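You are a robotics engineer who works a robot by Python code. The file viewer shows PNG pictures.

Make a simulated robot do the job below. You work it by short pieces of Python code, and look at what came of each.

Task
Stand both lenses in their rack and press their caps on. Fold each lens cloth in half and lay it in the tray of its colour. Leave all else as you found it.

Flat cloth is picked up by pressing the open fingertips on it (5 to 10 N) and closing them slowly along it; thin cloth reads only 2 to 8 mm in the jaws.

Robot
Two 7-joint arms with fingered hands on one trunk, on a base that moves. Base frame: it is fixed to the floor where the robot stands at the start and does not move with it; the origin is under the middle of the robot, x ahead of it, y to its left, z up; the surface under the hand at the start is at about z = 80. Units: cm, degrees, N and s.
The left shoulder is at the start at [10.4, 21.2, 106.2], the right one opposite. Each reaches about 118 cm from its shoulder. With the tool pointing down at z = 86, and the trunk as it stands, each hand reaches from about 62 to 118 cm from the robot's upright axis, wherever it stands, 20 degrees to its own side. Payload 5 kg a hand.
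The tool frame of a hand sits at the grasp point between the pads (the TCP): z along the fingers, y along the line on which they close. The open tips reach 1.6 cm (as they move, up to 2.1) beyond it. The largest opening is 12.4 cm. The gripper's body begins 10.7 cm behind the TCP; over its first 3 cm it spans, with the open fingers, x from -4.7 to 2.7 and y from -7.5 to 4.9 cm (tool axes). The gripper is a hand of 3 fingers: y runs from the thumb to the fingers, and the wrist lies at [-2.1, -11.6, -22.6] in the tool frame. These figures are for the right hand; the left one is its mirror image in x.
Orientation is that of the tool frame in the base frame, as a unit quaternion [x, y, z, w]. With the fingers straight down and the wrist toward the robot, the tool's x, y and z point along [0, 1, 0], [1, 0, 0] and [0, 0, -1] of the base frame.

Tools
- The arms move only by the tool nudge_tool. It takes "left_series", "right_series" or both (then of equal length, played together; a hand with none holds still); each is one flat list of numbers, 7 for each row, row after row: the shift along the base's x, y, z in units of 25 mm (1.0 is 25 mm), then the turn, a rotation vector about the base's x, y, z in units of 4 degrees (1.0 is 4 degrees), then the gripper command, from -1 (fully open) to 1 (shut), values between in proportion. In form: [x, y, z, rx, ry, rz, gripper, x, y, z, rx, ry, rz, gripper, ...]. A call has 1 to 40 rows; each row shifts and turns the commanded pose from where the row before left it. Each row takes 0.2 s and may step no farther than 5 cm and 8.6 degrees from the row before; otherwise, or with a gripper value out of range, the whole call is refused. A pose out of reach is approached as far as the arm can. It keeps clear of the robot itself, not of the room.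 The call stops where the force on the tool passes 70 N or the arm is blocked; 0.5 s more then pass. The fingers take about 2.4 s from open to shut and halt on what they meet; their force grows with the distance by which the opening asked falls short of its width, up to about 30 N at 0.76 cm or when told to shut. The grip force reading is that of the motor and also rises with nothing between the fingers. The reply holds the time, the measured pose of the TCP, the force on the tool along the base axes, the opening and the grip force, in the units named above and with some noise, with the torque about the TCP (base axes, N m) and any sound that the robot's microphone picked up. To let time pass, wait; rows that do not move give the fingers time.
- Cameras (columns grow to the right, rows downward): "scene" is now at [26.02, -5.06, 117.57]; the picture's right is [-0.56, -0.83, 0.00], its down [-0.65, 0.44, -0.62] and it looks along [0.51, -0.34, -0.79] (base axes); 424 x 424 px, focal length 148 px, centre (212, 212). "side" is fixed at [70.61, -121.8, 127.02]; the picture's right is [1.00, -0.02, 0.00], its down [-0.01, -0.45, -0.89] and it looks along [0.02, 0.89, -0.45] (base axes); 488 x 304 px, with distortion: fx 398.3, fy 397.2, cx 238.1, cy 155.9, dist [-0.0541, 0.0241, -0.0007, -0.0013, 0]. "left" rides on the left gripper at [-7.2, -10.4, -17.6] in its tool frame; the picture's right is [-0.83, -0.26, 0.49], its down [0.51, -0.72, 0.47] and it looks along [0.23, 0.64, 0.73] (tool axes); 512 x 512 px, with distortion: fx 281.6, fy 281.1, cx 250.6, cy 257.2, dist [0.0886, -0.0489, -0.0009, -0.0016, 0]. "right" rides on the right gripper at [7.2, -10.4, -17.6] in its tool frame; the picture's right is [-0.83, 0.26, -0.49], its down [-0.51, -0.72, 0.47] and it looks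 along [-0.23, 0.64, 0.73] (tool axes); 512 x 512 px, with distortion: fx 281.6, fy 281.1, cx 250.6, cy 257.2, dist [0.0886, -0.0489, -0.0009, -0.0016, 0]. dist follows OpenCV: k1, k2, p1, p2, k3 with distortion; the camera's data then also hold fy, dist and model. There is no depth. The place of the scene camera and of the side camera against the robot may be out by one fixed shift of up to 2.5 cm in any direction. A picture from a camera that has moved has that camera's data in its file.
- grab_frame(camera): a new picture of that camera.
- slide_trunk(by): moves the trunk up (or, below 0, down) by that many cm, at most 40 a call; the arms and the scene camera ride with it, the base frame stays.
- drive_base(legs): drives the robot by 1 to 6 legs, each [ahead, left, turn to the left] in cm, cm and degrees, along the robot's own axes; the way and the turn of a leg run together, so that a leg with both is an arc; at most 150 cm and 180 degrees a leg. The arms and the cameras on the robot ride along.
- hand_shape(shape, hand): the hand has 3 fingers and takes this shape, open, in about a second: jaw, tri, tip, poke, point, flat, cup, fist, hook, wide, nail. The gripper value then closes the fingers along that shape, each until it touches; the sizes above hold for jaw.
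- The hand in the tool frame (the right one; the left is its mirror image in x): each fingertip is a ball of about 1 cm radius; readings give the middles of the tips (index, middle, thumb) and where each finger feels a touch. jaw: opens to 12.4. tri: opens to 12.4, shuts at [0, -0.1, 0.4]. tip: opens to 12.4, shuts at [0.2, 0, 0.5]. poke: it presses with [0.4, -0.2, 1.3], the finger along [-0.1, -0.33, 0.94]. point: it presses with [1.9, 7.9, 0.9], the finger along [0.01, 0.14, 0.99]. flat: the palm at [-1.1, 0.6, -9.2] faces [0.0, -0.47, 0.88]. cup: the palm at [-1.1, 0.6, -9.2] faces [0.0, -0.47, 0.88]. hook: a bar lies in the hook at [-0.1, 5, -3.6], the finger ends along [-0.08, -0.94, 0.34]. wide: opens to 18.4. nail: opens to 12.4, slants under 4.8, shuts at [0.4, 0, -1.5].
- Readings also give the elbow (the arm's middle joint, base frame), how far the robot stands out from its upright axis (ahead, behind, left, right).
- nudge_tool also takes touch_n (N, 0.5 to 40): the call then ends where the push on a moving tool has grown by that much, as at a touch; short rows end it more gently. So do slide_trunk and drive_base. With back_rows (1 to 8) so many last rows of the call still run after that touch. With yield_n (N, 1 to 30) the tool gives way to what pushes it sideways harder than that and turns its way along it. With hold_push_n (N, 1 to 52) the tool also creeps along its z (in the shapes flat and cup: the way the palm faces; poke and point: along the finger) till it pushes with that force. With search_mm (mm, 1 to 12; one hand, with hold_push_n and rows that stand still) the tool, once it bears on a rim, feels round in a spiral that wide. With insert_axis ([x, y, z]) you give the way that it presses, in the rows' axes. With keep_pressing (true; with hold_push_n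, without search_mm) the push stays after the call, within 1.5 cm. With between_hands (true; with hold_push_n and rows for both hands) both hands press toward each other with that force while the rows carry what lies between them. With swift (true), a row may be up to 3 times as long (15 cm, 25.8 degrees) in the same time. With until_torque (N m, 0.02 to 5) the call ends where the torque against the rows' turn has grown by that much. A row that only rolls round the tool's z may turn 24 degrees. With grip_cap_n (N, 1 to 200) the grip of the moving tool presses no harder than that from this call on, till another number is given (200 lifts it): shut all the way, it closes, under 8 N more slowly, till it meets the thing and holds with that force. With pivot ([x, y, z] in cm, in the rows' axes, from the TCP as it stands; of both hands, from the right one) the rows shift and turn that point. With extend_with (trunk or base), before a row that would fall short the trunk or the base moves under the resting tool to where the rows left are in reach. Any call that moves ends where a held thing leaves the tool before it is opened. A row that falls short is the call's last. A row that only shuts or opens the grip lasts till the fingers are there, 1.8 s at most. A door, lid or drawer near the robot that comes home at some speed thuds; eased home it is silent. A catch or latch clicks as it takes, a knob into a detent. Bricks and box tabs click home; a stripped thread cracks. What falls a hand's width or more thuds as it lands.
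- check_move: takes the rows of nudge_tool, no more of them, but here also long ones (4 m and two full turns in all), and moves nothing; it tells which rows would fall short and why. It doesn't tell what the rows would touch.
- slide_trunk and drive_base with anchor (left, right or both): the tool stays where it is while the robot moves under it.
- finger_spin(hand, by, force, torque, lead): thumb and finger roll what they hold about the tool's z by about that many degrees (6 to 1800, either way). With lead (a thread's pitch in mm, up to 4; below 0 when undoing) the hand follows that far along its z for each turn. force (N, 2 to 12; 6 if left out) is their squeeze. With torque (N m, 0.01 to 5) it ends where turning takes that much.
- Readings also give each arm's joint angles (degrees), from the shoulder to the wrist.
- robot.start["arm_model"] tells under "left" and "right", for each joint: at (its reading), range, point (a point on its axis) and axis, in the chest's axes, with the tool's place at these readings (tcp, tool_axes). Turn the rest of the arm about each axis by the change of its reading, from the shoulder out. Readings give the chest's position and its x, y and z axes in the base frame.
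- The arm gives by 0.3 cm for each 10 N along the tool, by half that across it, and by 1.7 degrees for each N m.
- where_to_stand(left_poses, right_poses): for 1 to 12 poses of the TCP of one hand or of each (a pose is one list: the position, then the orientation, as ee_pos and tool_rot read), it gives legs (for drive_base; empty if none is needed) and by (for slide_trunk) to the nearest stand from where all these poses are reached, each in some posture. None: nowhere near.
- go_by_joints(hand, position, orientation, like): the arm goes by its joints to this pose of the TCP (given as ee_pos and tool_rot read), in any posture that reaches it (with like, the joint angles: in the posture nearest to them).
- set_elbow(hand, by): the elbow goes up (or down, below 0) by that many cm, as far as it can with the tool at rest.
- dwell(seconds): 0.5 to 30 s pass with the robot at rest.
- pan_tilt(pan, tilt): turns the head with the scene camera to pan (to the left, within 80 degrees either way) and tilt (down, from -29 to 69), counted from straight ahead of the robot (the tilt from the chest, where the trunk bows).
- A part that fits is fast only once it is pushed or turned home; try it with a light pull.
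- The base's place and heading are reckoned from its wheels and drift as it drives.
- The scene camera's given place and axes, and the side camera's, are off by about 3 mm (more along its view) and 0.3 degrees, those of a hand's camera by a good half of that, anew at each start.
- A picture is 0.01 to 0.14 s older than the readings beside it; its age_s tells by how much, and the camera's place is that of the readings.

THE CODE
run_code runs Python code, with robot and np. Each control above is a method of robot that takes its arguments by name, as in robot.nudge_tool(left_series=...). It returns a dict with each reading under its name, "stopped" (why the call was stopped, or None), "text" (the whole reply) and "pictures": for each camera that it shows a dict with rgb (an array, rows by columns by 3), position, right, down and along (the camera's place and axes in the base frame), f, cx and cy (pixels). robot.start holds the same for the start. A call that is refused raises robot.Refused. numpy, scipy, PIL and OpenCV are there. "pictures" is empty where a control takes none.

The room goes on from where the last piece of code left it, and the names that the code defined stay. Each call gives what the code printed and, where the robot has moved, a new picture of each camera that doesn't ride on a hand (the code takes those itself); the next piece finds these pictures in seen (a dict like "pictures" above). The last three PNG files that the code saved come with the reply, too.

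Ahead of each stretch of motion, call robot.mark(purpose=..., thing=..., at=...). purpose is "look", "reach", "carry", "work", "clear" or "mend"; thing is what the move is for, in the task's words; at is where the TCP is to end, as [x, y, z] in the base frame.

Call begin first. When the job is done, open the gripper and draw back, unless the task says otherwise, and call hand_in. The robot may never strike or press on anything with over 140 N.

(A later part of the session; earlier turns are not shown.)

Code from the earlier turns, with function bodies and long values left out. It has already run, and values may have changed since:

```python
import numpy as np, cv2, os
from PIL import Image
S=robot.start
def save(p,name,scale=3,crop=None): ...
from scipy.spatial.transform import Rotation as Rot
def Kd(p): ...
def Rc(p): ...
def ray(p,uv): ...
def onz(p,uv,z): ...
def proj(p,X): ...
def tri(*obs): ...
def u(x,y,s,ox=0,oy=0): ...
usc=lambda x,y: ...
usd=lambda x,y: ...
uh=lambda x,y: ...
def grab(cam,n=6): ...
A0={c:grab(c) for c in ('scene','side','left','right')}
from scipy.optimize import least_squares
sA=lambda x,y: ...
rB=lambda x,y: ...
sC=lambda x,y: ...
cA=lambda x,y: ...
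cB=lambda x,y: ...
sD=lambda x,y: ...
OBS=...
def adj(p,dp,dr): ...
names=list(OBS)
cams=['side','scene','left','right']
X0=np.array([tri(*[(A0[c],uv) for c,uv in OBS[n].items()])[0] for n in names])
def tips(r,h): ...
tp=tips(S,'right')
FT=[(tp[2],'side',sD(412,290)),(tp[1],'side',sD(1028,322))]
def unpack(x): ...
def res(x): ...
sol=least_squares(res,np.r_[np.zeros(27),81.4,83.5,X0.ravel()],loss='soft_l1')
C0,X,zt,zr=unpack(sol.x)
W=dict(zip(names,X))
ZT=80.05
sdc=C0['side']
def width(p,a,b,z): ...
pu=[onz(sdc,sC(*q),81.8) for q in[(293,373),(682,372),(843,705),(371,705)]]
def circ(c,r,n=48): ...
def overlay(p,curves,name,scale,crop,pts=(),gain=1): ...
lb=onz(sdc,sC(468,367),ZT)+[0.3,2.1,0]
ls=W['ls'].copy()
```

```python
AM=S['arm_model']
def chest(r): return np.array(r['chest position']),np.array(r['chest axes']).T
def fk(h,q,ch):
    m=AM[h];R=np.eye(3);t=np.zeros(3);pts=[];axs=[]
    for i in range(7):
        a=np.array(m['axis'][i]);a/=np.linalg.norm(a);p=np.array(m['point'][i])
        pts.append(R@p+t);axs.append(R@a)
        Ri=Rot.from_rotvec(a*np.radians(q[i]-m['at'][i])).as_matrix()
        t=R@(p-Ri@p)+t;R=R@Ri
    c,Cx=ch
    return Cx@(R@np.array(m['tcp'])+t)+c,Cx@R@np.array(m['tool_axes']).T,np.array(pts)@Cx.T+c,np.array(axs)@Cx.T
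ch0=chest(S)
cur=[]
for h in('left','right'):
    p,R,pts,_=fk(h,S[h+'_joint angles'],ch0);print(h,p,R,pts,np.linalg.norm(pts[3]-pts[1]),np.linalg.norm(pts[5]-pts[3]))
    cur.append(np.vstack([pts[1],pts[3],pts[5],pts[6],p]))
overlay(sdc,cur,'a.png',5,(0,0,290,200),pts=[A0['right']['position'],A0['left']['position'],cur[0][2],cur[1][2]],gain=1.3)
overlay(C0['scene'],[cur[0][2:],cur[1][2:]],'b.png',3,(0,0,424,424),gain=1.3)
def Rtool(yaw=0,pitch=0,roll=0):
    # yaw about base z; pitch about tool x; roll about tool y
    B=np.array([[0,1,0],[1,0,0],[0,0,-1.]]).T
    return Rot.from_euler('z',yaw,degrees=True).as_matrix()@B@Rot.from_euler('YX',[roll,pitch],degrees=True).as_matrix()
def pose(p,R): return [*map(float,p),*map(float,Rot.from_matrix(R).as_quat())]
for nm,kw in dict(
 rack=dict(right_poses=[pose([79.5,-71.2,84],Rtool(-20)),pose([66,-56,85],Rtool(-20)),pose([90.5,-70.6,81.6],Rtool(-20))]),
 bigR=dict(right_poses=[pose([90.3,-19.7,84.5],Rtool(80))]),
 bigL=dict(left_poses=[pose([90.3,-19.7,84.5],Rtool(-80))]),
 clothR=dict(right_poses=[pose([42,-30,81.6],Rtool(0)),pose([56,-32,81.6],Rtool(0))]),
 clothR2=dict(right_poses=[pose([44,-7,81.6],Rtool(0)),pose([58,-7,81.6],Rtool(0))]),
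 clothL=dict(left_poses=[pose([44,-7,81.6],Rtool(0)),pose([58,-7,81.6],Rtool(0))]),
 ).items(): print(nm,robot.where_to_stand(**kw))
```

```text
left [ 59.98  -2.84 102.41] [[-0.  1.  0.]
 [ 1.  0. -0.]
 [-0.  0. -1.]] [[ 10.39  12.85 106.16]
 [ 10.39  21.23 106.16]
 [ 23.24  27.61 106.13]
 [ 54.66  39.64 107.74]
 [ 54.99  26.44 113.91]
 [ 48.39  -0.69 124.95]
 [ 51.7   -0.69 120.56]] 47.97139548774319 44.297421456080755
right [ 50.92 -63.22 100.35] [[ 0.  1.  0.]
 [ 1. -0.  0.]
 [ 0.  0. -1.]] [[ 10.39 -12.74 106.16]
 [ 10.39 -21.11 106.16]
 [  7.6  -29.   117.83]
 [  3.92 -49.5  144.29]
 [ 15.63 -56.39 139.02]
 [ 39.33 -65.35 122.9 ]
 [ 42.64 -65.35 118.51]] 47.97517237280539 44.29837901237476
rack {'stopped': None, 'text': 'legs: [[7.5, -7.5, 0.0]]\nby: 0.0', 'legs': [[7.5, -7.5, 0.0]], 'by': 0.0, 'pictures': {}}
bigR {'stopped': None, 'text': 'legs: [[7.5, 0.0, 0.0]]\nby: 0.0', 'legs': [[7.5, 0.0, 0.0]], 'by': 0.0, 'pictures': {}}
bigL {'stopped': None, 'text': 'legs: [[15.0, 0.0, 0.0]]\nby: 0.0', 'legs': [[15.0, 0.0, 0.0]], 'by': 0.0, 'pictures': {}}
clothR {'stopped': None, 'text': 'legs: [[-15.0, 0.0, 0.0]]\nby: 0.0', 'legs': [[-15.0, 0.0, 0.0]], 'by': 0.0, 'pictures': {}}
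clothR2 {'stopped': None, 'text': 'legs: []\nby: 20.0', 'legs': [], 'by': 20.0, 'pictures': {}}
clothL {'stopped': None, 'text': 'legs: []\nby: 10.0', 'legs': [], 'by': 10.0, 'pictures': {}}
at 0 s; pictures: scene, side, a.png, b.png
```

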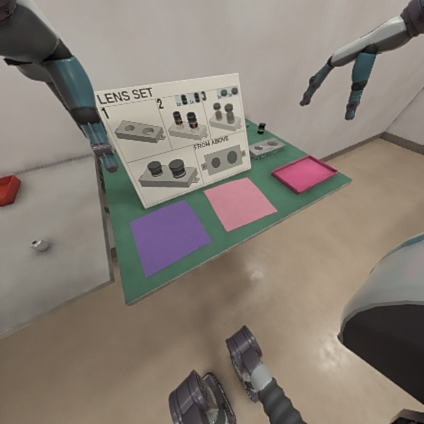

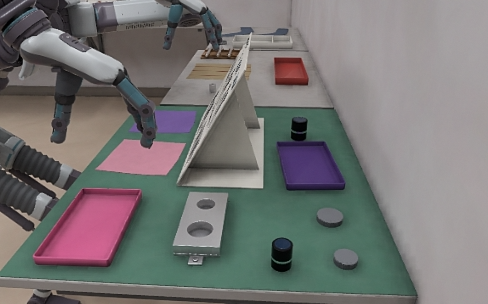

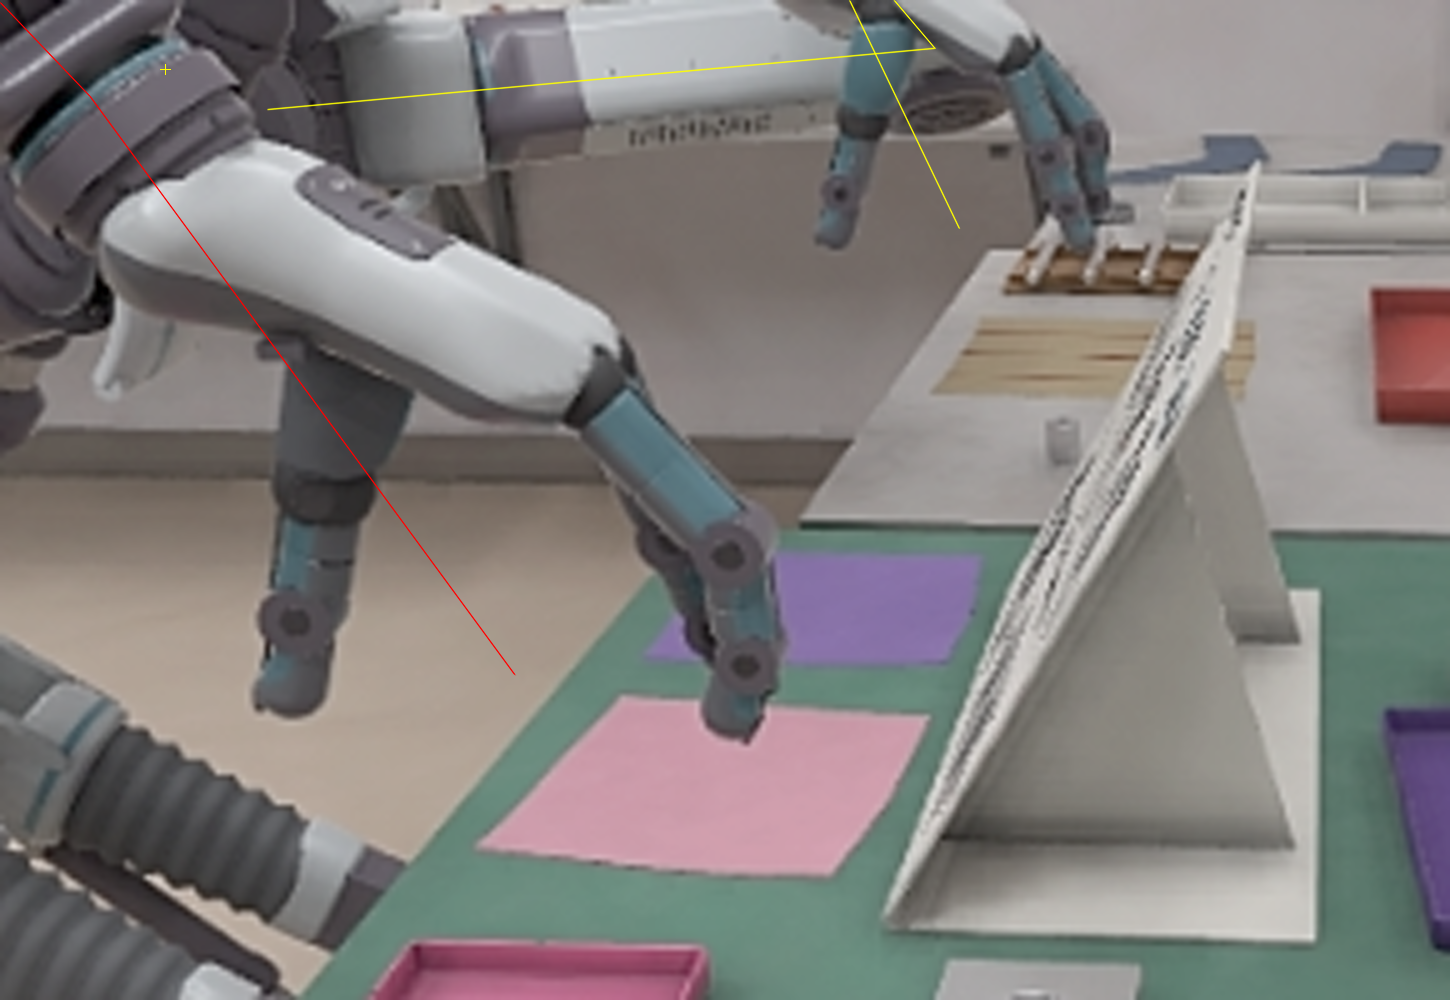

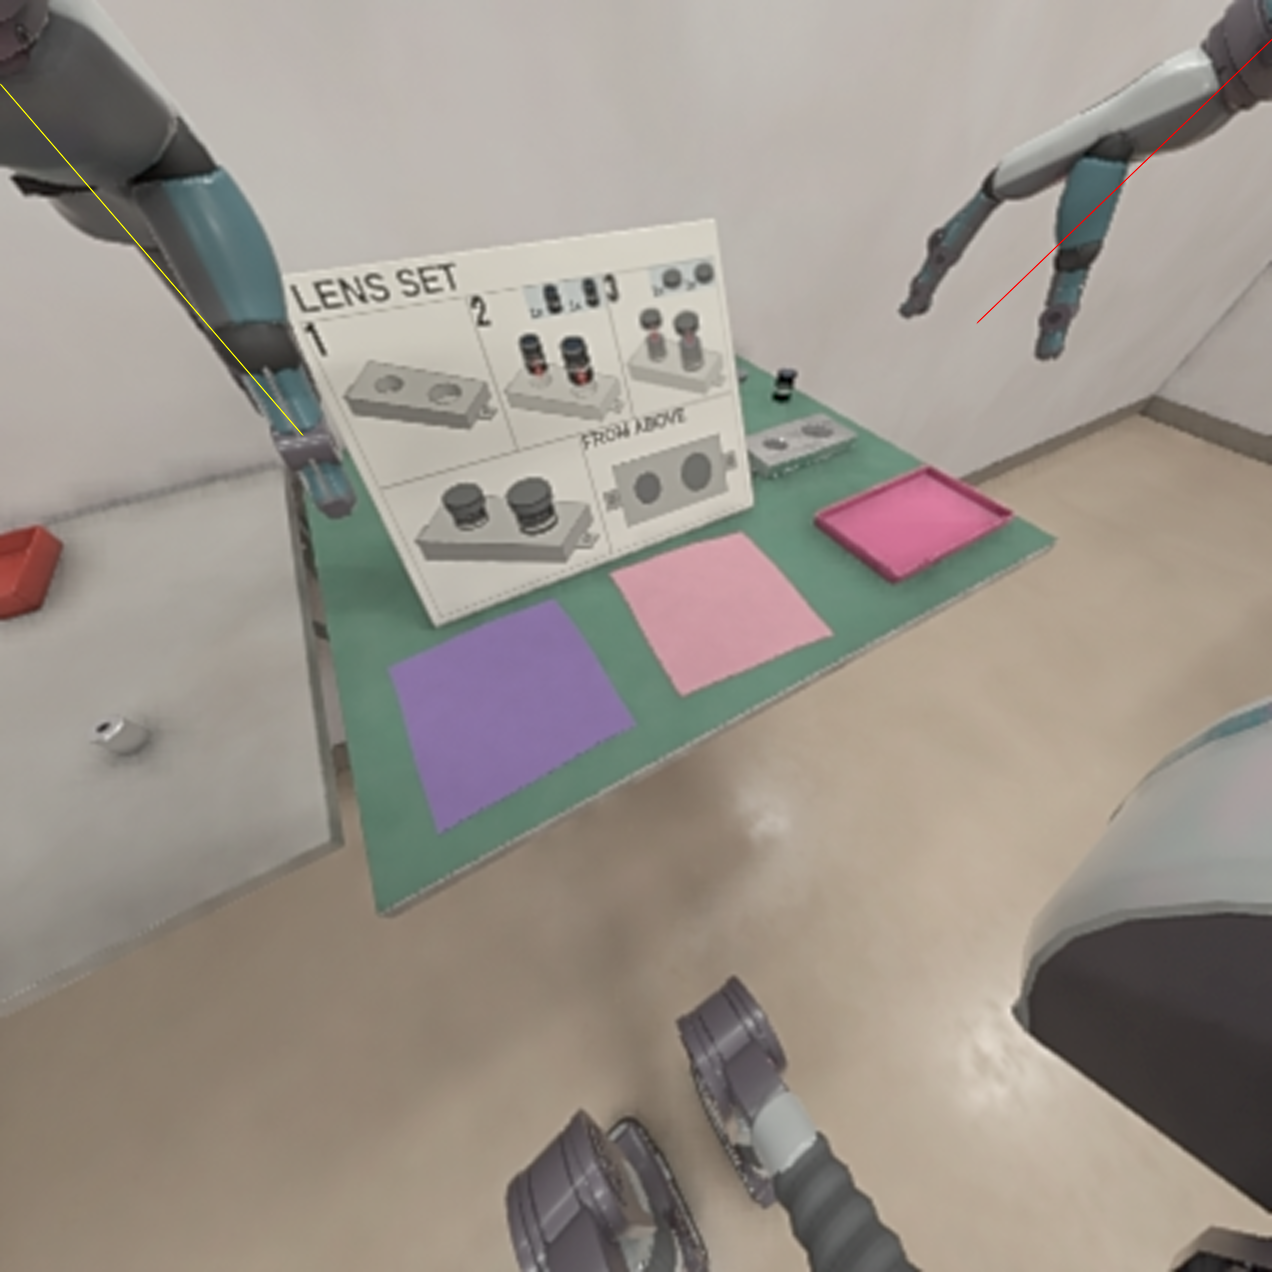

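```python
from scipy.spatial import cKDTree
def quad(a,b,c,d,n=40,m=30):
    s,t=np.meshgrid(np.linspace(0,1,n),np.linspace(0,1,m));s=s.ravel()[:,None];t=t.ravel()[:,None]
    a,b,c,d=map(np.array,(a,b,c,d));return (1-t)*((1-s)*a+s*b)+t*((1-s)*d+s*c)
BL=np.array([62.62,-4.06,80.1]);BR=np.array([59.28,-45.81,80.1]);TR=np.array([74.19,-46.95,106.55]);TL=np.array([77.4,-5.2,106.55])
st1=onz(sdc,u(1293,846,5),80.35);st2=onz(sdc,u(1298,641,5),80.35);print(st1,st2)
pc=[quad(BL,BR,TR,TL)]
for s_ in(st1,st2):
    f=(s_[1]+47.3)/42.4;lo=BR+(BL-BR)*f;hi=TR+(TL-TR)*f;top=lo+(hi-lo)*.8
    pc.append(quad(lo,s_,top,top,16,20))
BOARD=np.vstack(pc);BT=cKDTree(BOARD)
wn=np.array([82.96,-6.49,0]);wn/=np.linalg.norm(wn)
def walld(X): return (np.array([99.46,-78.66,0])-np.atleast_2d(X))@wn
def ik(h,p,R,ch,q0,elb=None,it=60):
    q=np.array(q0,float);lo,hi=np.array(AM[h]['range']).T
    for k in range(it):
        P_,R_,pts,ax=fk(h,q,ch)
        e=np.r_[p-P_,20*Rot.from_matrix(R@R_.T).as_rotvec()]
        J=np.vstack([np.cross(ax,P_-pts).T,20*ax.T])
        Jp=J.T@np.linalg.inv(J@J.T+.3*np.eye(6));dq=Jp@e
        if elb is not None and k<it-12:
            Je=np.cross(ax,pts[3]-pts).T;Je[:,3:]=0
            n=np.linalg.svd(J)[2][-1];g=Je@n
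            dq+=n*np.clip(g@(elb-pts[3])/(g@g+30),-.15,.15)
        s=np.abs(dq).max()
        if s>.3:dq*=.3/s
        q=np.clip(q+np.degrees(dq),lo,hi)
        if s<1e-4:break
    P_,R_,pts,ax=fk(h,q,ch)
    return q,np.linalg.norm(p-P_)+np.degrees(Rot.from_matrix(R@R_.T).magnitude())*.2,pts
def handpts(h,p,R,op=7):
    s=1 if h=='right' else -1;o=op/2+1
    L=[([0.9,o,.4],1.1),([-1.6,o,.4],1.1),([0,-o,.3],1.1),([.9,o+1.2,-2.5],1.3),([-2.2,o+1.2,-2.5],1.3),([.9,o+.5,-5.5],1.3),([-2.2,o+.5,-5.5],1.3),([1,3,-10],1.8),([-3,3,-10],1.8),([0,-o-.5,-4],1.5),([0,-5,-9],2.5),([-1,-2,-13],3.8),([-2,-7,-16.5],4.5),([7.2,-10.4,-17.6],3),([-2.1,-11.6,-22.6],5.5)]
    return np.array([p+R@(np.array(a)*[s,1,1]) for a,_ in L]),np.array([r for _,r in L])
def clear(h,p,R,pts,op=7):
    H,r=handpts(h,p,R,op)
    F=np.linspace(pts[5],pts[3],16);U=np.linspace(pts[3],pts[1],12)
    dh=(BT.query(H)[0]-r).min();df=min((BT.query(F)[0]-5.5).min(),(BT.query(U)[0]-6.5).min())
    return round(dh,1),round(df,1),round(min((walld(H)-r).min(),(walld(F)-5.5).min()),1)
def chs(x,y,by=0,hd=0,bow=None):
    bow=37.4*(1-by/31.3) if bow is None else bow
    Rz=Rot.from_euler('z',hd,degrees=True).as_matrix()
    return np.array([x,y,0])+Rz@np.array([8.8*(1-by/31.3),0,107.37+by]),Rz@Rot.from_euler('y',bow,degrees=True).as_matrix()
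qR=np.array(S['right_joint angles']);qL=np.array(S['left_joint angles'])
tg={'big':([90.3,-19.7,84.3],70),'big90':([90.3,-19.7,84.3],90),'big50':([90.3,-19.7,84.3],50),'tray':([89.8,-37,82],85),'hb':([65.75,-64.3,85],0),'hb-30':([65.75,-64.3,85],-30),'hs':([66.4,-56.3,84.5],0),'caps':([90.5,-70.6,81.6],0),'capb':([90.4,-58.85,81.6],20),'ls':([79.5,-71.2,83.5],0)}
for st in[(10,-15,0),(10,-30,0),(15,-30,15),(15,-15,15),(20,-30,25)]:
    ch=chs(*st);print(st)
    for n,(p,yw) in tg.items():
        p=np.array(p);R=Rtool(yw);el=ch[0]+[30,-40,60]
        q,e,pts=ik('right',p,R,ch,[110,110,-45,80,0,0,100],el,100)
        print('  ',n,np.round(q),round(e,1),pts[3],clear('right',p,R,pts))
```

```text
[ 77.85 -38.51  80.35] [ 79.75 -13.3   80.35]
(10, -15, 0)
   big [-13. 147.  25.  96.   8.  26. 103.] 13.2 [ 53.82 -60.94 130.04] (np.float64(3.0), np.float64(1.6), np.float64(8.2))
   big90 [-19. 147.  35.  87.  -5.  42.  97.] 10.9 [ 56.49 -60.5  126.32] (np.float64(5.9), np.float64(3.2), np.float64(5.2))
   big50 [ -7. 147.  18. 103.  35.  11.  97.] 17.1 [ 51.46 -61.31 132.7 ] (np.float64(1.1), np.float64(-0.9), np.float64(7.3))
   tray [ 161.   38. -147.   87.  -14.   47.   95.] 0.9 [ 54.71 -63.77 125.18] (np.float64(6.9), np.float64(4.1), np.float64(5.3))
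   hb [ 29. 146. -33. 130. -38.  -6. 172.] 0.0 [ 28.98 -64.46 143.94] (np.float64(15.0), np.float64(21.2), np.float64(27.6))
   hb-30 [ 22. 147. -29. 135.  20. -18. 151.] 7.6 [ 33.99 -63.68 143.03] (np.float64(8.9), np.float64(16.8), np.float64(27.9))
   hs [ 23. 147. -25. 136. -20. -13. 164.] 3.7 [ 33.17 -63.52 143.45] (np.float64(7.2), np.float64(15.3), np.float64(27.5))
   caps [ -4. 147. -19.  92.  58.  15.  93.] 5.3 [ 48.95 -63.2  133.64] (np.float64(15.7), np.float64(20.8), np.float64(2.4))
   capb [ -3. 147. -10.  97.  50.  18.  85.] 4.5 [ 48.69 -62.76 134.33] (np.float64(8.3), np.float64(14.8), np.float64(3.2))
   ls [  9. 147. -26. 107.  71.  13.  72.] 2.2 [ 41.76 -63.57 139.23] (np.float64(14.4), np.float64(22.4), np.float64(13.3))
(10, -30, 0)
   big [-14. 147.  29.  97.  20.  18. 102.] 27.2 [ 54.4  -75.78 129.38] (np.float64(3.0), np.float64(9.8), np.float64(8.2))
   big90 [-22. 147.  40.  87.  -6.  35. 106.] 23.7 [ 57.37 -75.28 124.94] (np.float64(5.9), np.float64(10.8), np.float64(4.0))
   big50 [-10. 147.  25. 103.  59.   4.  83.] 29.7 [ 52.61 -75.98 131.61] (np.float64(1.1), np.float64(7.6), np.float64(7.3))
   tray [-18. 147.  30.  90.  -0.  37.  95.] 10.1 [ 56.   -75.72 126.91] (np.float64(6.9), np.float64(12.3), np.float64(5.4))
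   hb [ 22. 147. -17. 142.   1. -17. 151.] 4.6 [ 33.93 -78.11 143.47] (np.float64(15.0), np.float64(21.9), np.float64(27.6))
   hb-30 [ 21. 147.  -4. 144.  53. -41. 129.] 0.9 [ 35.24 -77.43 143.46] (np.float64(8.9), np.float64(16.9), np.float64(27.9))
   hs [ 18. 147.  -3. 144.  25. -25. 136.] 2.9 [ 36.89 -77.4  142.78] (np.float64(7.2), np.float64(16.2), np.float64(27.5))
   caps [ -1. 147.  -6. 104. -16.  -1. 171.] 6.5 [ 48.09 -77.57 135.1 ] (np.float64(15.7), np.float64(25.2), np.float64(2.4))
   capb [ -3. 147.   2. 106.  66.   4.  77.] 7.0 [ 49.09 -77.13 134.51] (np.float64(8.3), np.float64(19.3), np.float64(3.2))
   ls [ 10. 147. -14. 120. -17.  -7. 168.] 4.2 [ 41.56 -77.96 139.85] (np.float64(14.4), np.float64(24.0), np.float64(13.3))
(15, -30, 15)
   big [-45. 147.  28.  96.  47.   8.  68.] 29.7 [ 59.86 -75.82 136.55] (np.float64(3.0), np.float64(10.0), np.float64(8.2))
   big90 [ 132.    3. -147.   80.   17.   31.   84.] 5.1 [ 66.92 -51.6  137.06] (np.float64(5.9), np.float64(8.4), np.float64(5.2))
   big50 [ 138.    0. -147.   94.  -33.   -2.  171.] 9.8 [ 64.87 -49.49 142.09] (np.float64(1.1), np.float64(2.3), np.float64(7.3))
   tray [ 132.   20. -147.   88.    8.   29.   81.] 7.4 [ 64.71 -65.96 136.3 ] (np.float64(6.9), np.float64(8.1), np.float64(5.4))
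   hb [-20. 147. -13. 139.  -9. -39. 153.] 0.4 [ 49.56 -77.89 149.97] (np.float64(15.0), np.float64(21.4), np.float64(27.6))
   hb-30 [ 138.   72. -147.  142.   34.  -76.  112.] 0.0 [ 37.22 -96.19 126.92] (np.float64(8.9), np.float64(16.8), np.float64(27.9))
   hs [ 137.   68. -147.  142.   28.  -59.   95.] 0.0 [ 40.62 -94.67 128.22] (np.float64(7.2), np.float64(15.3), np.float64(27.5))
   caps [ 134.   57. -147.  102.   52.  -29.   71.] 0.1 [ 47.91 -90.22 130.53] (np.float64(15.7), np.float64(20.8), np.float64(2.4))
   capb [ 154.   35. -147.  116.   -8.  -12.  137.] 41.9 [ 52.11 -77.33 147.76] (np.float64(8.3), np.float64(11.3), np.float64(3.2))
   ls [-26. 147. -10. 118. -16. -22. 163.] 1.4 [ 52.37 -77.75 147.  ] (np.float64(14.4), np.float64(22.4), np.float64(13.3))
(15, -15, 15)
   big [-43. 147.  23.  95.  28.  16.  78.] 16.0 [ 59.28 -61.04 137.61] (np.float64(3.0), np.float64(3.2), np.float64(8.2))
   big90 [ 133.   18. -147.   85.    6.   34.   82.] 5.3 [ 65.04 -49.19 136.98] (np.float64(5.9), np.float64(8.5), np.float64(5.2))
   big50 [-42. 147.  25. 101. -48.  -1. 169.] 14.8 [ 58.96 -60.97 138.45] (np.float64(1.1), np.float64(1.2), np.float64(7.3))
   tray [ 130.   36. -147.   85.   -9.   38.   84.] 2.3 [ 59.81 -62.77 132.84] (np.float64(6.9), np.float64(6.2), np.float64(5.1))
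   hb [-14. 143. -30. 128. -39. -28. 172.] 0.0 [ 44.39 -66.7  150.76] (np.float64(15.0), np.float64(21.2), np.float64(27.6))
   hb-30 [-18. 147. -24. 133.   2. -37. 166.] 0.4 [ 47.84 -63.47 151.05] (np.float64(8.9), np.float64(16.8), np.float64(27.9))
   hs [-19. 147. -21. 134. -24. -34. 164.] 0.4 [ 48.6  -63.34 150.47] (np.float64(7.2), np.float64(15.4), np.float64(27.5))
   caps [-35. 135.   0.  90. -37.  -1. 172.] 0.0 [ 50.84 -70.27 138.33] (np.float64(15.7), np.float64(20.1), np.float64(2.4))
   capb [-36. 147.  -4.  95.  85.  15.  45.] 0.5 [ 56.44 -62.46 141.4 ] (np.float64(8.3), np.float64(12.8), np.float64(3.2))
   ls [-21. 133. -15. 105. -41.  -9. 172.] 0.0 [ 44.98 -71.61 143.91] (np.float64(14.4), np.float64(21.5), np.float64(13.3))
(20, -30, 25)
   big [ 115.    1. -147.   87.   54.   10.   61.] 10.2 [ 70.4  -50.35 143.31] (np.float64(3.0), np.float64(6.6), np.float64(8.2))
   big90 [ 112.    2. -147.   79.   23.   25.   74.] 7.8 [ 70.91 -50.55 140.9 ] (np.float64(5.9), np.float64(9.8), np.float64(5.2))
   big50 [ 118.   -2. -147.   93.  -23.  -10.  159.] 14.0 [ 69.58 -47.62 145.87] (np.float64(1.1), np.float64(2.6), np.float64(7.3))
   tray [ 111.   19. -147.   86.   15.   24.   70.] 8.7 [ 68.99 -65.06 139.99] (np.float64(6.9), np.float64(9.5), np.float64(5.0))
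   hb [ 112.   80. -147.  135.   14.  -50.   90.] 0.0 [ 34.52 -97.92 131.74] (np.float64(15.0), np.float64(21.2), np.float64(27.6))
   hb-30 [ 110.   68. -147.  137.   19.  -73.  123.] 0.0 [ 43.8  -94.74 133.3 ] (np.float64(8.9), np.float64(16.8), np.float64(27.9))
   hs [ 108.   63. -147.  137.   11.  -59.  107.] 0.0 [ 47.04 -93.09 133.54] (np.float64(7.2), np.float64(15.3), np.float64(27.5))
   caps [ 112.   54. -147.   99.   31.  -25.   92.] 1.3 [ 53.08 -88.91 136.32] (np.float64(15.7), np.float64(20.5), np.float64(2.4))
   capb [ 118.   40. -147.  103.    7.  -16.  115.] 18.8 [ 60.08 -80.63 142.78] (np.float64(8.3), np.float64(9.9), np.float64(3.2))
   ls [ 115.   70. -147.  115.   26.  -34.   86.] 0.0 [ 42.27 -95.36 134.68] (np.float64(14.4), np.float64(21.5), np.float64(13.3))
at 0 s; pictures: none, as the robot has not moved
```

```python
def rodr(a,t):
    K=np.array([[0,-a[2],a[1]],[a[2],0,-a[0]],[-a[1],a[0],0]]);return np.eye(3)+np.sin(t)*K+(1-np.cos(t))*K@K
def cr(a,b): return np.array([a[1]*b[2]-a[2]*b[1],a[2]*b[0]-a[0]*b[2],a[0]*b[1]-a[1]*b[0]])
def sp1(a,p,q):
    p=p-a*(a@p);q=q-a*(a@q);return np.arctan2(a@cr(p,q),p@q)
def sp4(h,a,p,d):
    # h . Rot(a,t) p = d
    c0=(h@a)*(a@p);A=h@p-c0;B=h@cr(a,p);n=np.hypot(A,B);x=(d-c0)/n
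    if abs(x)>1: return []
    f=np.arctan2(B,A);g=np.arccos(x);return[f+g,f-g]
def dec3(R,a,b,c):
    out=[]
    for t2 in sp4(a,b,c,a@R@c):
        R2=rodr(b,t2);t1=sp1(a,R2@c,R@c);M=(rodr(a,t1)@R2).T@R
        v=cr(c,b);out.append((t1,t2,sp1(c,v,M@v)))
    return out
wrap=lambda x:(x+180)%360-180
def allik(h,p,R,ch,step=10):
    m=AM[h];ax=np.array(m['axis']);ax/=np.linalg.norm(ax,axis=1)[:,None];pt=np.array(m['point']);at=np.array(m['at']);lo,hi=np.array(m['range']).T
    c,Cx=ch;p=Cx.T@(np.array(p)-c);Rt=Cx.T@R@np.array(m['tool_axes'])
    sh,el,w0=pt[1],pt[3],pt[5];w=p+Rt@(w0-np.array(m['tcp']));d=w-sh;out=[]
    for t4 in sp4(el-sh,ax[3],w0-el,(d@d-(el-sh)@(el-sh)-(w0-el)@(w0-el))/2):
        q4=wrap(at[3]+np.degrees(t4))
        if not lo[3]<=q4<=hi[3]: continue
        R4=rodr(ax[3],t4);w1=el+R4@(w0-el)-sh;dn=d/np.linalg.norm(d);w1n=w1/np.linalg.norm(w1)
        k=cr(w1n,dn);Ra=rodr(k/np.linalg.norm(k),np.arccos(np.clip(w1n@dn,-1,1)))
        for ps in np.radians(np.arange(0,360,step)):
            Rs=rodr(dn,ps)@Ra
            for s in dec3(Rs,*ax[:3]):
                qs=wrap(at[:3]+np.degrees(s))
                if (qs<lo[:3]).any() or (qs>hi[:3]).any(): continue
                for wv in dec3((Rs@R4).T@Rt,*ax[4:]):
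                    q=np.r_[qs,q4,wrap(at[4:]+np.degrees(wv))]
                    if (q>=lo).all() and (q<=hi).all():
                        pts=np.zeros((7,3));pts[1]=Cx@sh+c;pts[3]=Cx@(sh+Rs@(el-sh))+c;pts[5]=Cx@w+c
                        out.append((q,pts))
    return out
def margin(h,q):
    lo,hi=np.array(AM[h]['range']).T;return min((q-lo).min(),(hi-q).min())
def best(h,p,R,ch,op=7,show=True,nm=''):
    sol=allik(h,p,R,ch)
    if not sol:
        if show:print('  ',nm,'none')
        return None
    ev=[(min(clear(h,np.array(p),R,pts,op)[1],12),margin(h,q),q,pts) for q,pts in sol]
    ev=[e for e in ev if e[3][3][2]>90] or ev
    b=max(ev,key=lambda e:e[0]+min(e[1],15)*.2)
    if show:print('  ',nm,len(sol),np.round(b[2]),'elb',np.round(b[3][3]),'clear',*clear(h,np.array(p),R,b[3],op))
    return b
for st in[(10,-15,0),(15,-30,0),(15,-30,15),(15,-15,15),(20,-30,25),(20,-20,25)]:
    ch=chs(*st);print(st)
    for n,(p,yw) in tg.items(): best('right',p,Rtool(yw),ch,nm=n)
    best('left',[90.3,-19.7,84.3],Rtool(-80),ch,nm='Lbig')
    best('left',[65.75,-64.3,85],Rtool(-60),ch,nm='Lhb')
```

```text
(10, -15, 0)
   big 37 [ 159.   29. -138.   94.  -30.   30.  133.] elb [ 58. -57. 127.] clear 3.0 2.3 8.2
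   big90 31 [ 157.   26. -138.   86.  -16.   44.  105.] elb [ 60. -55. 126.] clear 5.9 3.7 5.2
   big50 33 [ 154.   35. -127.  101.  104.  -31.    8.] elb [ 58. -61. 123.] clear 1.1 -0.3 7.3
   tray 37 [112.  50. -68.  87. -72.  75. 128.] elb [ 53. -71.  98.] clear 6.9 5.2 5.3
   hb 42 [  41.  131.  -31.  130. -109.   15. -124.] elb [ 21. -73. 137.] clear 15.0 21.2 27.6
   hb-30 34 [  36.  133.  -24.  135. -125.   38.  -79.] elb [ 24. -72. 138.] clear 8.9 16.8 27.9
   hs 30 [  34.  133.  -21.  136. -128.   22.  -99.] elb [ 26. -72. 137.] clear 7.2 15.3 27.5
   caps 63 [  0. 130.   3.  92. 118. -17.  13.] elb [ 42. -73. 128.] clear 15.7 20.3 2.4
   capb 51 [ -4. 127.  16.  97. 121. -21.  -5.] elb [ 43. -74. 126.] clear 8.3 13.3 3.2
   ls 50 [ 20. 127. -14. 107. 105. -15.  22.] elb [ 32. -75. 132.] clear 14.4 21.5 13.3
   Lbig 27 [ 135.   30. -100.   88.  -66.   51.  150.] elb [ 63.  27. 111.] clear 3.1 3.3 8.3
   Lhb 20 [ 152.  -18. -110.   86.  -94.   39. -126.] elb [ 61. -12. 124.] clear 7.5 6.9 28.4
(15, -30, 0)
   big 22 [ 154.   22. -125.   98.  122.  -28.  -13.] elb [ 67. -66. 125.] clear 3.0 3.7 8.2
   big90 26 [ 158.   15. -135.   90.  -15.   34.  115.] elb [ 67. -61. 128.] clear 5.9 6.2 5.2
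   big50 28 [ 154.   22. -123.  103.  -91.   31. -145.] elb [ 67. -66. 125.] clear 1.1 1.7 7.3
   tray 35 [105.  40. -60.  98. -85.  75. 147.] elb [ 62. -80.  93.] clear 6.9 8.7 5.3
   hb none
   hb-30 none
   hs none
   caps 48 [   2.  127.   13.  112. -109.   28. -118.] elb [ 45. -89. 128.] clear 15.7 20.8 2.4
   capb 36 [  -9.  126.   31.  113. -102.   30. -137.] elb [ 49. -89. 124.] clear 8.3 13.5 3.2
   ls 31 [  22.  124.   -5.  126. -116.   29. -112.] elb [ 36. -91. 131.] clear 14.4 21.5 13.3
   Lbig 36 [ 155.   41. -128.   99.  -42.   40.  130.] elb [ 60.  21. 122.] clear 3.1 2.6 8.3
   Lhb 26 [ 158.   -3. -112.  112. -109.   38. -108.] elb [ 67. -15. 129.] clear 7.5 6.7 28.4
(15, -30, 15)
   big 33 [ 124.   16. -130.   88.  124.  -20.  -23.] elb [ 67. -62. 131.] clear 3.0 4.9 8.2
   big90 31 [ 123.   14. -131.   80.  -26.   32.  113.] elb [ 68. -60. 130.] clear 5.9 7.0 5.2
   big50 29 [ 124.   17. -129.   94. -104.   22. -139.] elb [ 67. -63. 131.] clear 1.1 2.4 7.3
   tray 31 [ 119.   33. -127.   87.  -39.   35.  115.] elb [ 63. -75. 127.] clear 6.9 7.8 5.3
   hb 38 [ -15.  119.   -2.  139. -159.   42.  -76.] elb [ 37. -93. 139.] clear 15.0 21.2 27.6
   hb-30 32 [ -26.  124.   11.  142. -147.   65.  -51.] elb [ 44. -90. 138.] clear 8.9 16.8 27.9
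   hs 33 [ -31.  126.   15.  142. -158.   52.  -67.] elb [ 46. -89. 138.] clear 7.2 15.3 27.5
   caps 45 [ -41.  128.   24.  102. -131.   24. -100.] elb [ 50. -88. 134.] clear 15.7 20.8 2.4
   capb 38 [ -50.  129.   38.  103. -122.   23. -124.] elb [ 52. -87. 130.] clear 8.3 13.5 3.2
   ls 46 [ -26.  121.   10.  118. -145.   28.  -90.] elb [ 42. -92. 137.] clear 14.4 21.5 13.3
   Lbig 32 [ 122.   36. -129.   89.  -40.   33.  119.] elb [ 61.  17. 129.] clear 3.1 3.3 8.3
   Lhb 31 [ 126.   -7. -122.  105. -128.   35. -101.] elb [ 67. -17. 133.] clear 7.5 6.9 28.4
(15, -15, 15)
   big 35 [ 123.   33. -129.   93.  -54.   25.  144.] elb [ 63. -60. 129.] clear 3.0 3.6 8.2
   big90 30 [ 122.   29. -129.   85.  -33.   38.  109.] elb [ 64. -57. 129.] clear 5.9 5.6 5.2
   big50 32 [ 124.   34. -129.   99.   84.  -22.   21.] elb [ 62. -61. 130.] clear 1.1 1.5 7.3
   tray 37 [ 118.   46. -125.   85.  -39.   44.  104.] elb [ 57. -68. 125.] clear 6.9 5.4 5.3
   hb 61 [ 14. 113. -33. 128.  30. -24.  82.] elb [ 26. -81. 138.] clear 15.0 21.2 27.6
   hb-30 51 [   2.  115.  -21.  133. -150.   48.  -68.] elb [ 30. -80. 139.] clear 8.9 16.8 27.9
   hs 41 [ -3. 115. -16. 134.  23. -33.  96.] elb [ 32. -80. 138.] clear 7.2 15.3 27.5
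   caps 63 [ -40.  119.   22.   90. -100.   16. -141.] elb [ 44. -77. 131.] clear 15.7 20.7 2.4
   capb 59 [-41. 124.  23.  95.  99. -12.  11.] elb [ 48. -75. 133.] clear 8.3 13.4 3.2
   ls 58 [ -15.  113.   -2.  105. -119.   17. -126.] elb [ 35. -80. 135.] clear 14.4 21.5 13.3
   Lbig 33 [ 122.   22. -128.   87.  -43.   28.  132.] elb [ 66.  22. 129.] clear 3.1 4.5 8.3
   Lhb 22 [ 102.  -15. -101.   84. -125.   54. -128.] elb [ 66. -10. 115.] clear 7.5 5.8 28.4
(20, -30, 25)
   big 31 [ 100.   18. -126.   86.  103.  -18.  -11.] elb [ 70. -63. 132.] clear 3.0 5.6 8.2
   big90 33 [  99.   15. -127.   78.  -39.   28.  118.] elb [ 71. -61. 131.] clear 5.9 8.0 5.2
   big50 29 [ 100.   18. -126.   92. -123.   24. -130.] elb [ 70. -63. 132.] clear 1.1 2.8 7.3
   tray 33 [ 100.   31. -130.   85.  -37.   28.  108.] elb [ 66. -74. 132.] clear 6.9 8.5 5.3
   hb 33 [ 66.  84. -98. 135.  18. -52.  80.] elb [ 31. -98. 127.] clear 15.0 21.2 27.6
   hb-30 24 [  80.   76. -113.  137.   18.  -78.  111.] elb [ 38. -97. 126.] clear 8.9 16.8 27.9
   hs 23 [ 101.   67. -138.  137.   12.  -60.  101.] elb [ 44. -94. 131.] clear 7.2 15.3 27.5
   caps 40 [  99.   62. -128.   99. -141.   32. -107.] elb [ 49. -92. 130.] clear 15.7 20.8 2.4
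   capb 32 [ 100.   54. -129.  100. -138.   25. -119.] elb [ 54. -88. 131.] clear 8.3 13.5 3.2
   ls 41 [  83.   77. -108.  115. -147.   40. -112.] elb [ 37. -97. 127.] clear 14.4 21.5 13.3
   Lbig 33 [ 103.   35. -131.   88.  -38.   26.  113.] elb [ 65.  16. 134.] clear 3.1 4.4 8.3
   Lhb 28 [ 103.   -9. -126.  102. -142.   38.  -93.] elb [ 71. -19. 135.] clear 7.5 6.7 28.0
(20, -20, 25)
   big 33 [ 104.   25. -133.   90.  -57.   15.  148.] elb [ 68. -59. 135.] clear 3.0 5.5 8.2
   big90 33 [ 103.   22. -133.   83.  -27.   28.  104.] elb [ 69. -57. 134.] clear 5.9 8.1 5.2
   big50 29 [ 105.   26. -133.   96. -124.   17. -131.] elb [ 68. -60. 135.] clear 1.1 2.7 7.3
   tray 34 [  99.   40. -128.   84.  -37.   34.  101.] elb [ 62. -70. 131.] clear 6.9 7.2 5.3
   hb 50 [  5.  95. -39. 129.  20. -36.  78.] elb [ 27. -89. 134.] clear 15.0 21.2 27.6
   hb-30 34 [-49.  98.  15. 132.  18. -62. 109.] elb [ 32. -88. 133.] clear 8.9 16.8 27.9
   hs 35 [ 55.  85. -86. 133.  19. -49.  77.] elb [ 29. -89. 127.] clear 7.2 15.3 27.5
   caps 54 [  95.   68. -122.   91. -128.   25. -127.] elb [ 44. -84. 129.] clear 15.7 20.8 2.4
   capb 49 [  98.   62. -126.   95. -120.   20. -144.] elb [ 49. -82. 130.] clear 8.3 13.5 3.2
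   ls 57 [  63.   83.  -86.  107. -135.   33. -131.] elb [ 32. -88. 127.] clear 14.4 21.5 13.3
   Lbig 32 [ 103.   25. -132.   87.  -39.   21.  122.] elb [ 68.  19. 134.] clear 3.1 5.2 8.3
   Lhb 25 [  61.   -8.  -87.   89. -148.   66. -143.] elb [ 62.  -9. 105.] clear 7.5 5.6 28.4
at 0 s; pictures: none, as the robot has not moved
```

```python
robot.mark(purpose="reach",thing="small lens",at=[79.5,-71.2,83.6])
r=robot.slide_trunk(by=25)
print(r['text'])
```

```text
clock: 3.7
left_ee_pos: [60.19, -2.89, 127.18]
left_tool_rot: [0.707, 0.707, -0.001, -0.001]
left_force: [0.0, 0.7, -0.8]
left_wrist_torque: [0.02, 0.01, 0.03]
left_gripper_width: 12.37
left_finger_force: 0.1
left_shape: jaw
left_fingertips: [[-0.88, 7.1, 0.38], [1.56, 7.2, 0.53], [-0.03, -7.24, 0.22]]
left_joint angles: [104.7, 24.8, -59.2, 120.1, 60.0, -115.2, 78.0]
left_elbow: [49.68, 38.65, 129.03]
right_ee_pos: [51.11, -63.11, 125.27]
right_tool_rot: [0.708, 0.707, -0.001, 0.0]
right_force: [0.3, 0.9, -0.2]
right_wrist_torque: [0.0, 0.0, 0.01]
right_gripper_width: 12.36
right_finger_force: 0.0
right_shape: jaw
right_fingertips: [[0.87, 7.08, 0.38], [-1.58, 7.22, 0.45], [-0.05, -7.13, 0.17]]
right_joint angles: [24.2, 146.7, -39.4, 110.5, -2.5, 24.4, 132.5]
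right_elbow: [4.83, -49.36, 170.14]
trunk travel left (down, up): [-50.0, 6.3]
robot x, y, heading: [-0.1, -0.33, 0.3]
stands out: [69.7, 26.0, 47.2, 73.0]
chest position: [3.19, 0.01, 131.99]
chest axes: [[0.9418, 0.0001, -0.3362], [-0.0001, 1.0, -0.0002], [0.3362, 0.0002, 0.9418]]
head pan, tilt: [-34.0, 52.0]
at 4 s; pictures: scene, side
```

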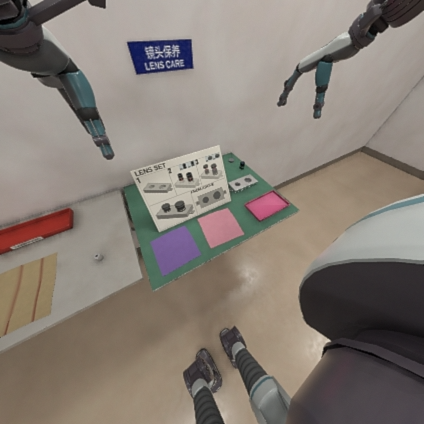

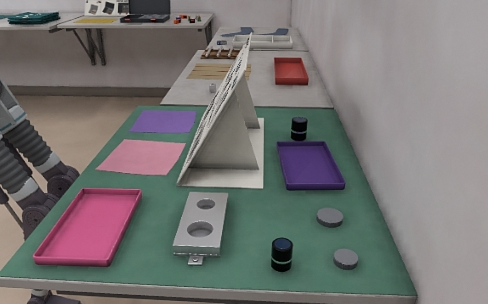

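```python
last=r
A1={c:grab(c,3) for c in('left','right')}
save(A1['left'],'a.png',2);save(A1['right'],'b.png',2)
def chs(x,y,hd=0,by=25):
    f=by/25;bow=37.4+(19.65-37.4)*f
    Rz=Rot.from_euler('z',hd,degrees=True).as_matrix()
    return np.array([x,y,0])+Rz@np.array([8.8+(3.19-8.8)*f,0,107.37+24.6*f]),Rz@Rot.from_euler('y',bow,degrees=True).as_matrix()
tg={'big90':([90.3,-19.7,84.3],85),'tray':([89.8,-44,82],85),'hb':([65.75,-64.3,85],0),'hs':([66.4,-56.3,84.5],0),'hs30':([66.4,-56.3,84.5],30),'caps':([90.5,-70.6,81.6],20),'capb':([90.4,-58.85,81.6],20),'ls':([79.5,-71.2,83.5],0),
'pinkn':([42,-29,81.7],0),'pinkn60':([42,-29,81.7],70),'pinkf':([57,-32,81.7],0),'purn':([43,-7,81.7],0),'purn70':([43,-7,81.7],70),'ptray':([45,-66,82],70)}
for st in[(15,-15,0),(20,-20,0),(20,-10,0),(15,-20,20)]:
    ch=chs(*st);print(st)
    for n,(p,yw) in tg.items(): best('right',p,Rtool(yw),ch,nm=n)
```

```text
(15, -15, 0)
   big90 34 [ 116.   25. -133.   79.  -26.   30.  103.] elb [ 64. -54. 133.] clear 5.1 6.4 6.2
   tray 49 [ 110.   45. -127.   73.  -31.   46.   88.] elb [ 56. -68. 129.] clear 9.1 9.3 4.8
   hb 60 [ -7. 104. -18. 121.  18. -26.  88.] elb [ 28. -83. 139.] clear 15.0 21.2 27.6
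   hs 41 [-29. 108.   4. 127.  13. -36.  98.] elb [ 34. -82. 139.] clear 7.2 15.3 27.5
   hs30 48 [ -24.  107.    0.  120. -143.   11. -131.] elb [ 32. -82. 139.] clear 5.8 17.3 27.5
   caps 64 [ 105.   65. -119.   75.  -63.   22.  152.] elb [ 43. -78. 128.] clear 18.8 24.4 2.2
   capb 55 [ 111.   61. -127.   87.   84.  -18.   12.] elb [ 46. -77. 130.] clear 8.3 13.5 3.2
   ls 60 [ -42.  109.   21.   98. -133.   16. -118.] elb [ 36. -81. 136.] clear 14.4 21.5 13.3
   pinkn none
   pinkn60 none
   pinkf 16 [ 105.   51. -138.  142.    7.  -76.  116.] elb [ 51. -72. 126.] clear -0.8 19.2 38.8
   purn 31 [ -19.   -7.  -44.  138.  134.   75. -157.] elb [ -7. -28.  93.] clear 12.8 33.1 54.7
   purn70 24 [  99.   24. -130.  140.   10.  -56.   74.] elb [ 64. -53. 121.] clear 14.9 12.0 32.2
   ptray 66 [ 69. 105. -97. 117. -46.  34.  81.] elb [ 13. -83. 137.] clear 17.9 35.3 49.8
(20, -20, 0)
   big90 32 [ 117.   24. -133.   88.  -33.   23.  114.] elb [ 70. -58. 135.] clear 5.1 7.8 6.2
   tray 37 [ 112.   46. -129.   85.  -36.   37.   96.] elb [ 60. -74. 131.] clear 9.1 11.1 4.8
   hb 49 [ -3. 104. -25. 130.   9. -34.  95.] elb [ 32. -88. 139.] clear 15.0 21.2 27.6
   hs 35 [-33. 108.   5. 135.   8. -45. 102.] elb [ 39. -87. 137.] clear 7.2 15.3 27.5
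   hs30 42 [-23. 106.  -3. 129.  16. -19.  69.] elb [ 37. -87. 139.] clear 5.8 17.3 27.5
   caps 58 [ 111.   69. -126.   88.   94.  -18.   -3.] elb [ 45. -85. 129.] clear 18.8 24.8 2.2
   capb 48 [ 114.   63. -131.   98. -123.   20. -140.] elb [ 50. -82. 131.] clear 8.3 13.5 3.2
   ls 55 [-35. 108.  12. 109.  29. -22.  81.] elb [ 39. -87. 137.] clear 14.4 21.5 13.3
   pinkn none
   pinkn60 none
   pinkf none
   purn 22 [ -13.   -0.  -58.  134.  127.   84. -143.] elb [  1. -38.  90.] clear 12.8 33.1 54.7
   purn70 19 [ 58.  29. -97. 140.  14. -74.  38.] elb [ 52. -61.  97.] clear 14.9 12.8 43.2
   ptray 63 [  74.  108. -106.  125.  -55.   29.   86.] elb [ 15. -88. 137.] clear 17.9 35.3 49.8
(20, -10, 0)
   big90 33 [ 117.   34. -133.   89.  -34.   28.  107.] elb [ 66. -56. 134.] clear 5.1 6.8 6.2
   tray 44 [ 110.   53. -127.   80.  -35.   45.   88.] elb [ 56. -68. 130.] clear 9.1 9.3 4.8
   hb 64 [ 29. 103. -55. 121.  19. -21.  79.] elb [ 26. -78. 139.] clear 15.0 21.2 27.6
   hs 56 [  0. 103. -28. 128.  11. -31.  92.] elb [ 31. -78. 139.] clear 7.2 15.3 27.5
   hs30 51 [  5. 103. -31. 120.  59.  -8.  21.] elb [ 30. -78. 139.] clear 5.8 17.3 27.5
   caps 65 [ 103.   72. -117.   77.  -59.   23.  144.] elb [ 43. -76. 128.] clear 18.8 24.0 2.2
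   capb 55 [ 111.   68. -127.   90.   88.  -18.    4.] elb [ 45. -75. 130.] clear 8.3 13.4 3.2
   ls 62 [ -28.  103.    6.   99. -125.   14. -131.] elb [ 36. -78. 136.] clear 14.4 21.5 13.3
   pinkn none
   pinkn60 none
   pinkf none
   purn 24 [ -16.   10.  -50.  144.  135.   81. -144.] elb [ -1. -37.  91.] clear 12.8 33.1 54.7
   purn70 none
   ptray 64 [  83.  111. -110.  114.  -46.   41.   74.] elb [ 12. -77. 136.] clear 17.9 35.3 49.8
(15, -20, 20)
   big90 43 [ 117.   50. -132.   92.  -45.   25.  121.] elb [ 70. -60. 133.] clear 5.1 7.6 6.2
   tray 50 [-46. 126.  11.  87.   8.  33.  62.] elb [ 66. -65. 140.] clear 9.1 11.1 4.8
   hb 77 [  71.  113. -103.  130.    7.  -30.   94.] elb [ 31. -85. 140.] clear 15.0 21.2 27.6
   hs 74 [ 55. 106. -87. 135.   4. -41. 104.] elb [ 38. -84. 139.] clear 7.2 15.3 27.5
   hs30 68 [ 63. 108. -93. 128.  15. -15.  67.] elb [ 35. -85. 139.] clear 5.8 17.3 27.5
   caps 72 [  7.  94. -28.  88. 110. -13. -17.] elb [ 47. -82. 132.] clear 18.8 24.7 2.2
   capb 64 [ -28.  100.    5.   99. -126.   13. -133.] elb [ 51. -79. 134.] clear 8.3 13.5 3.2
   ls 79 [  64.  104.  -88.  109. -148.   20. -106.] elb [ 38. -84. 137.] clear 14.4 21.5 13.3
   pinkn none
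   pinkn60 none
   pinkf none
   purn 21 [ -15.   -8.  -41.  138.  127.   83. -142.] elb [  1. -38.  91.] clear 12.8 33.1 54.7
   purn70 17 [ 40.  42. -73. 143.  11. -74.  35.] elb [ 50. -61.  96.] clear 14.9 13.9 45.0
   ptray 55 [  91.  129. -126.  123.  -50.   32.   79.] elb [ 15. -84. 138.] clear 17.9 35.3 49.8
at 4 s; pictures: a.png, b.png
```

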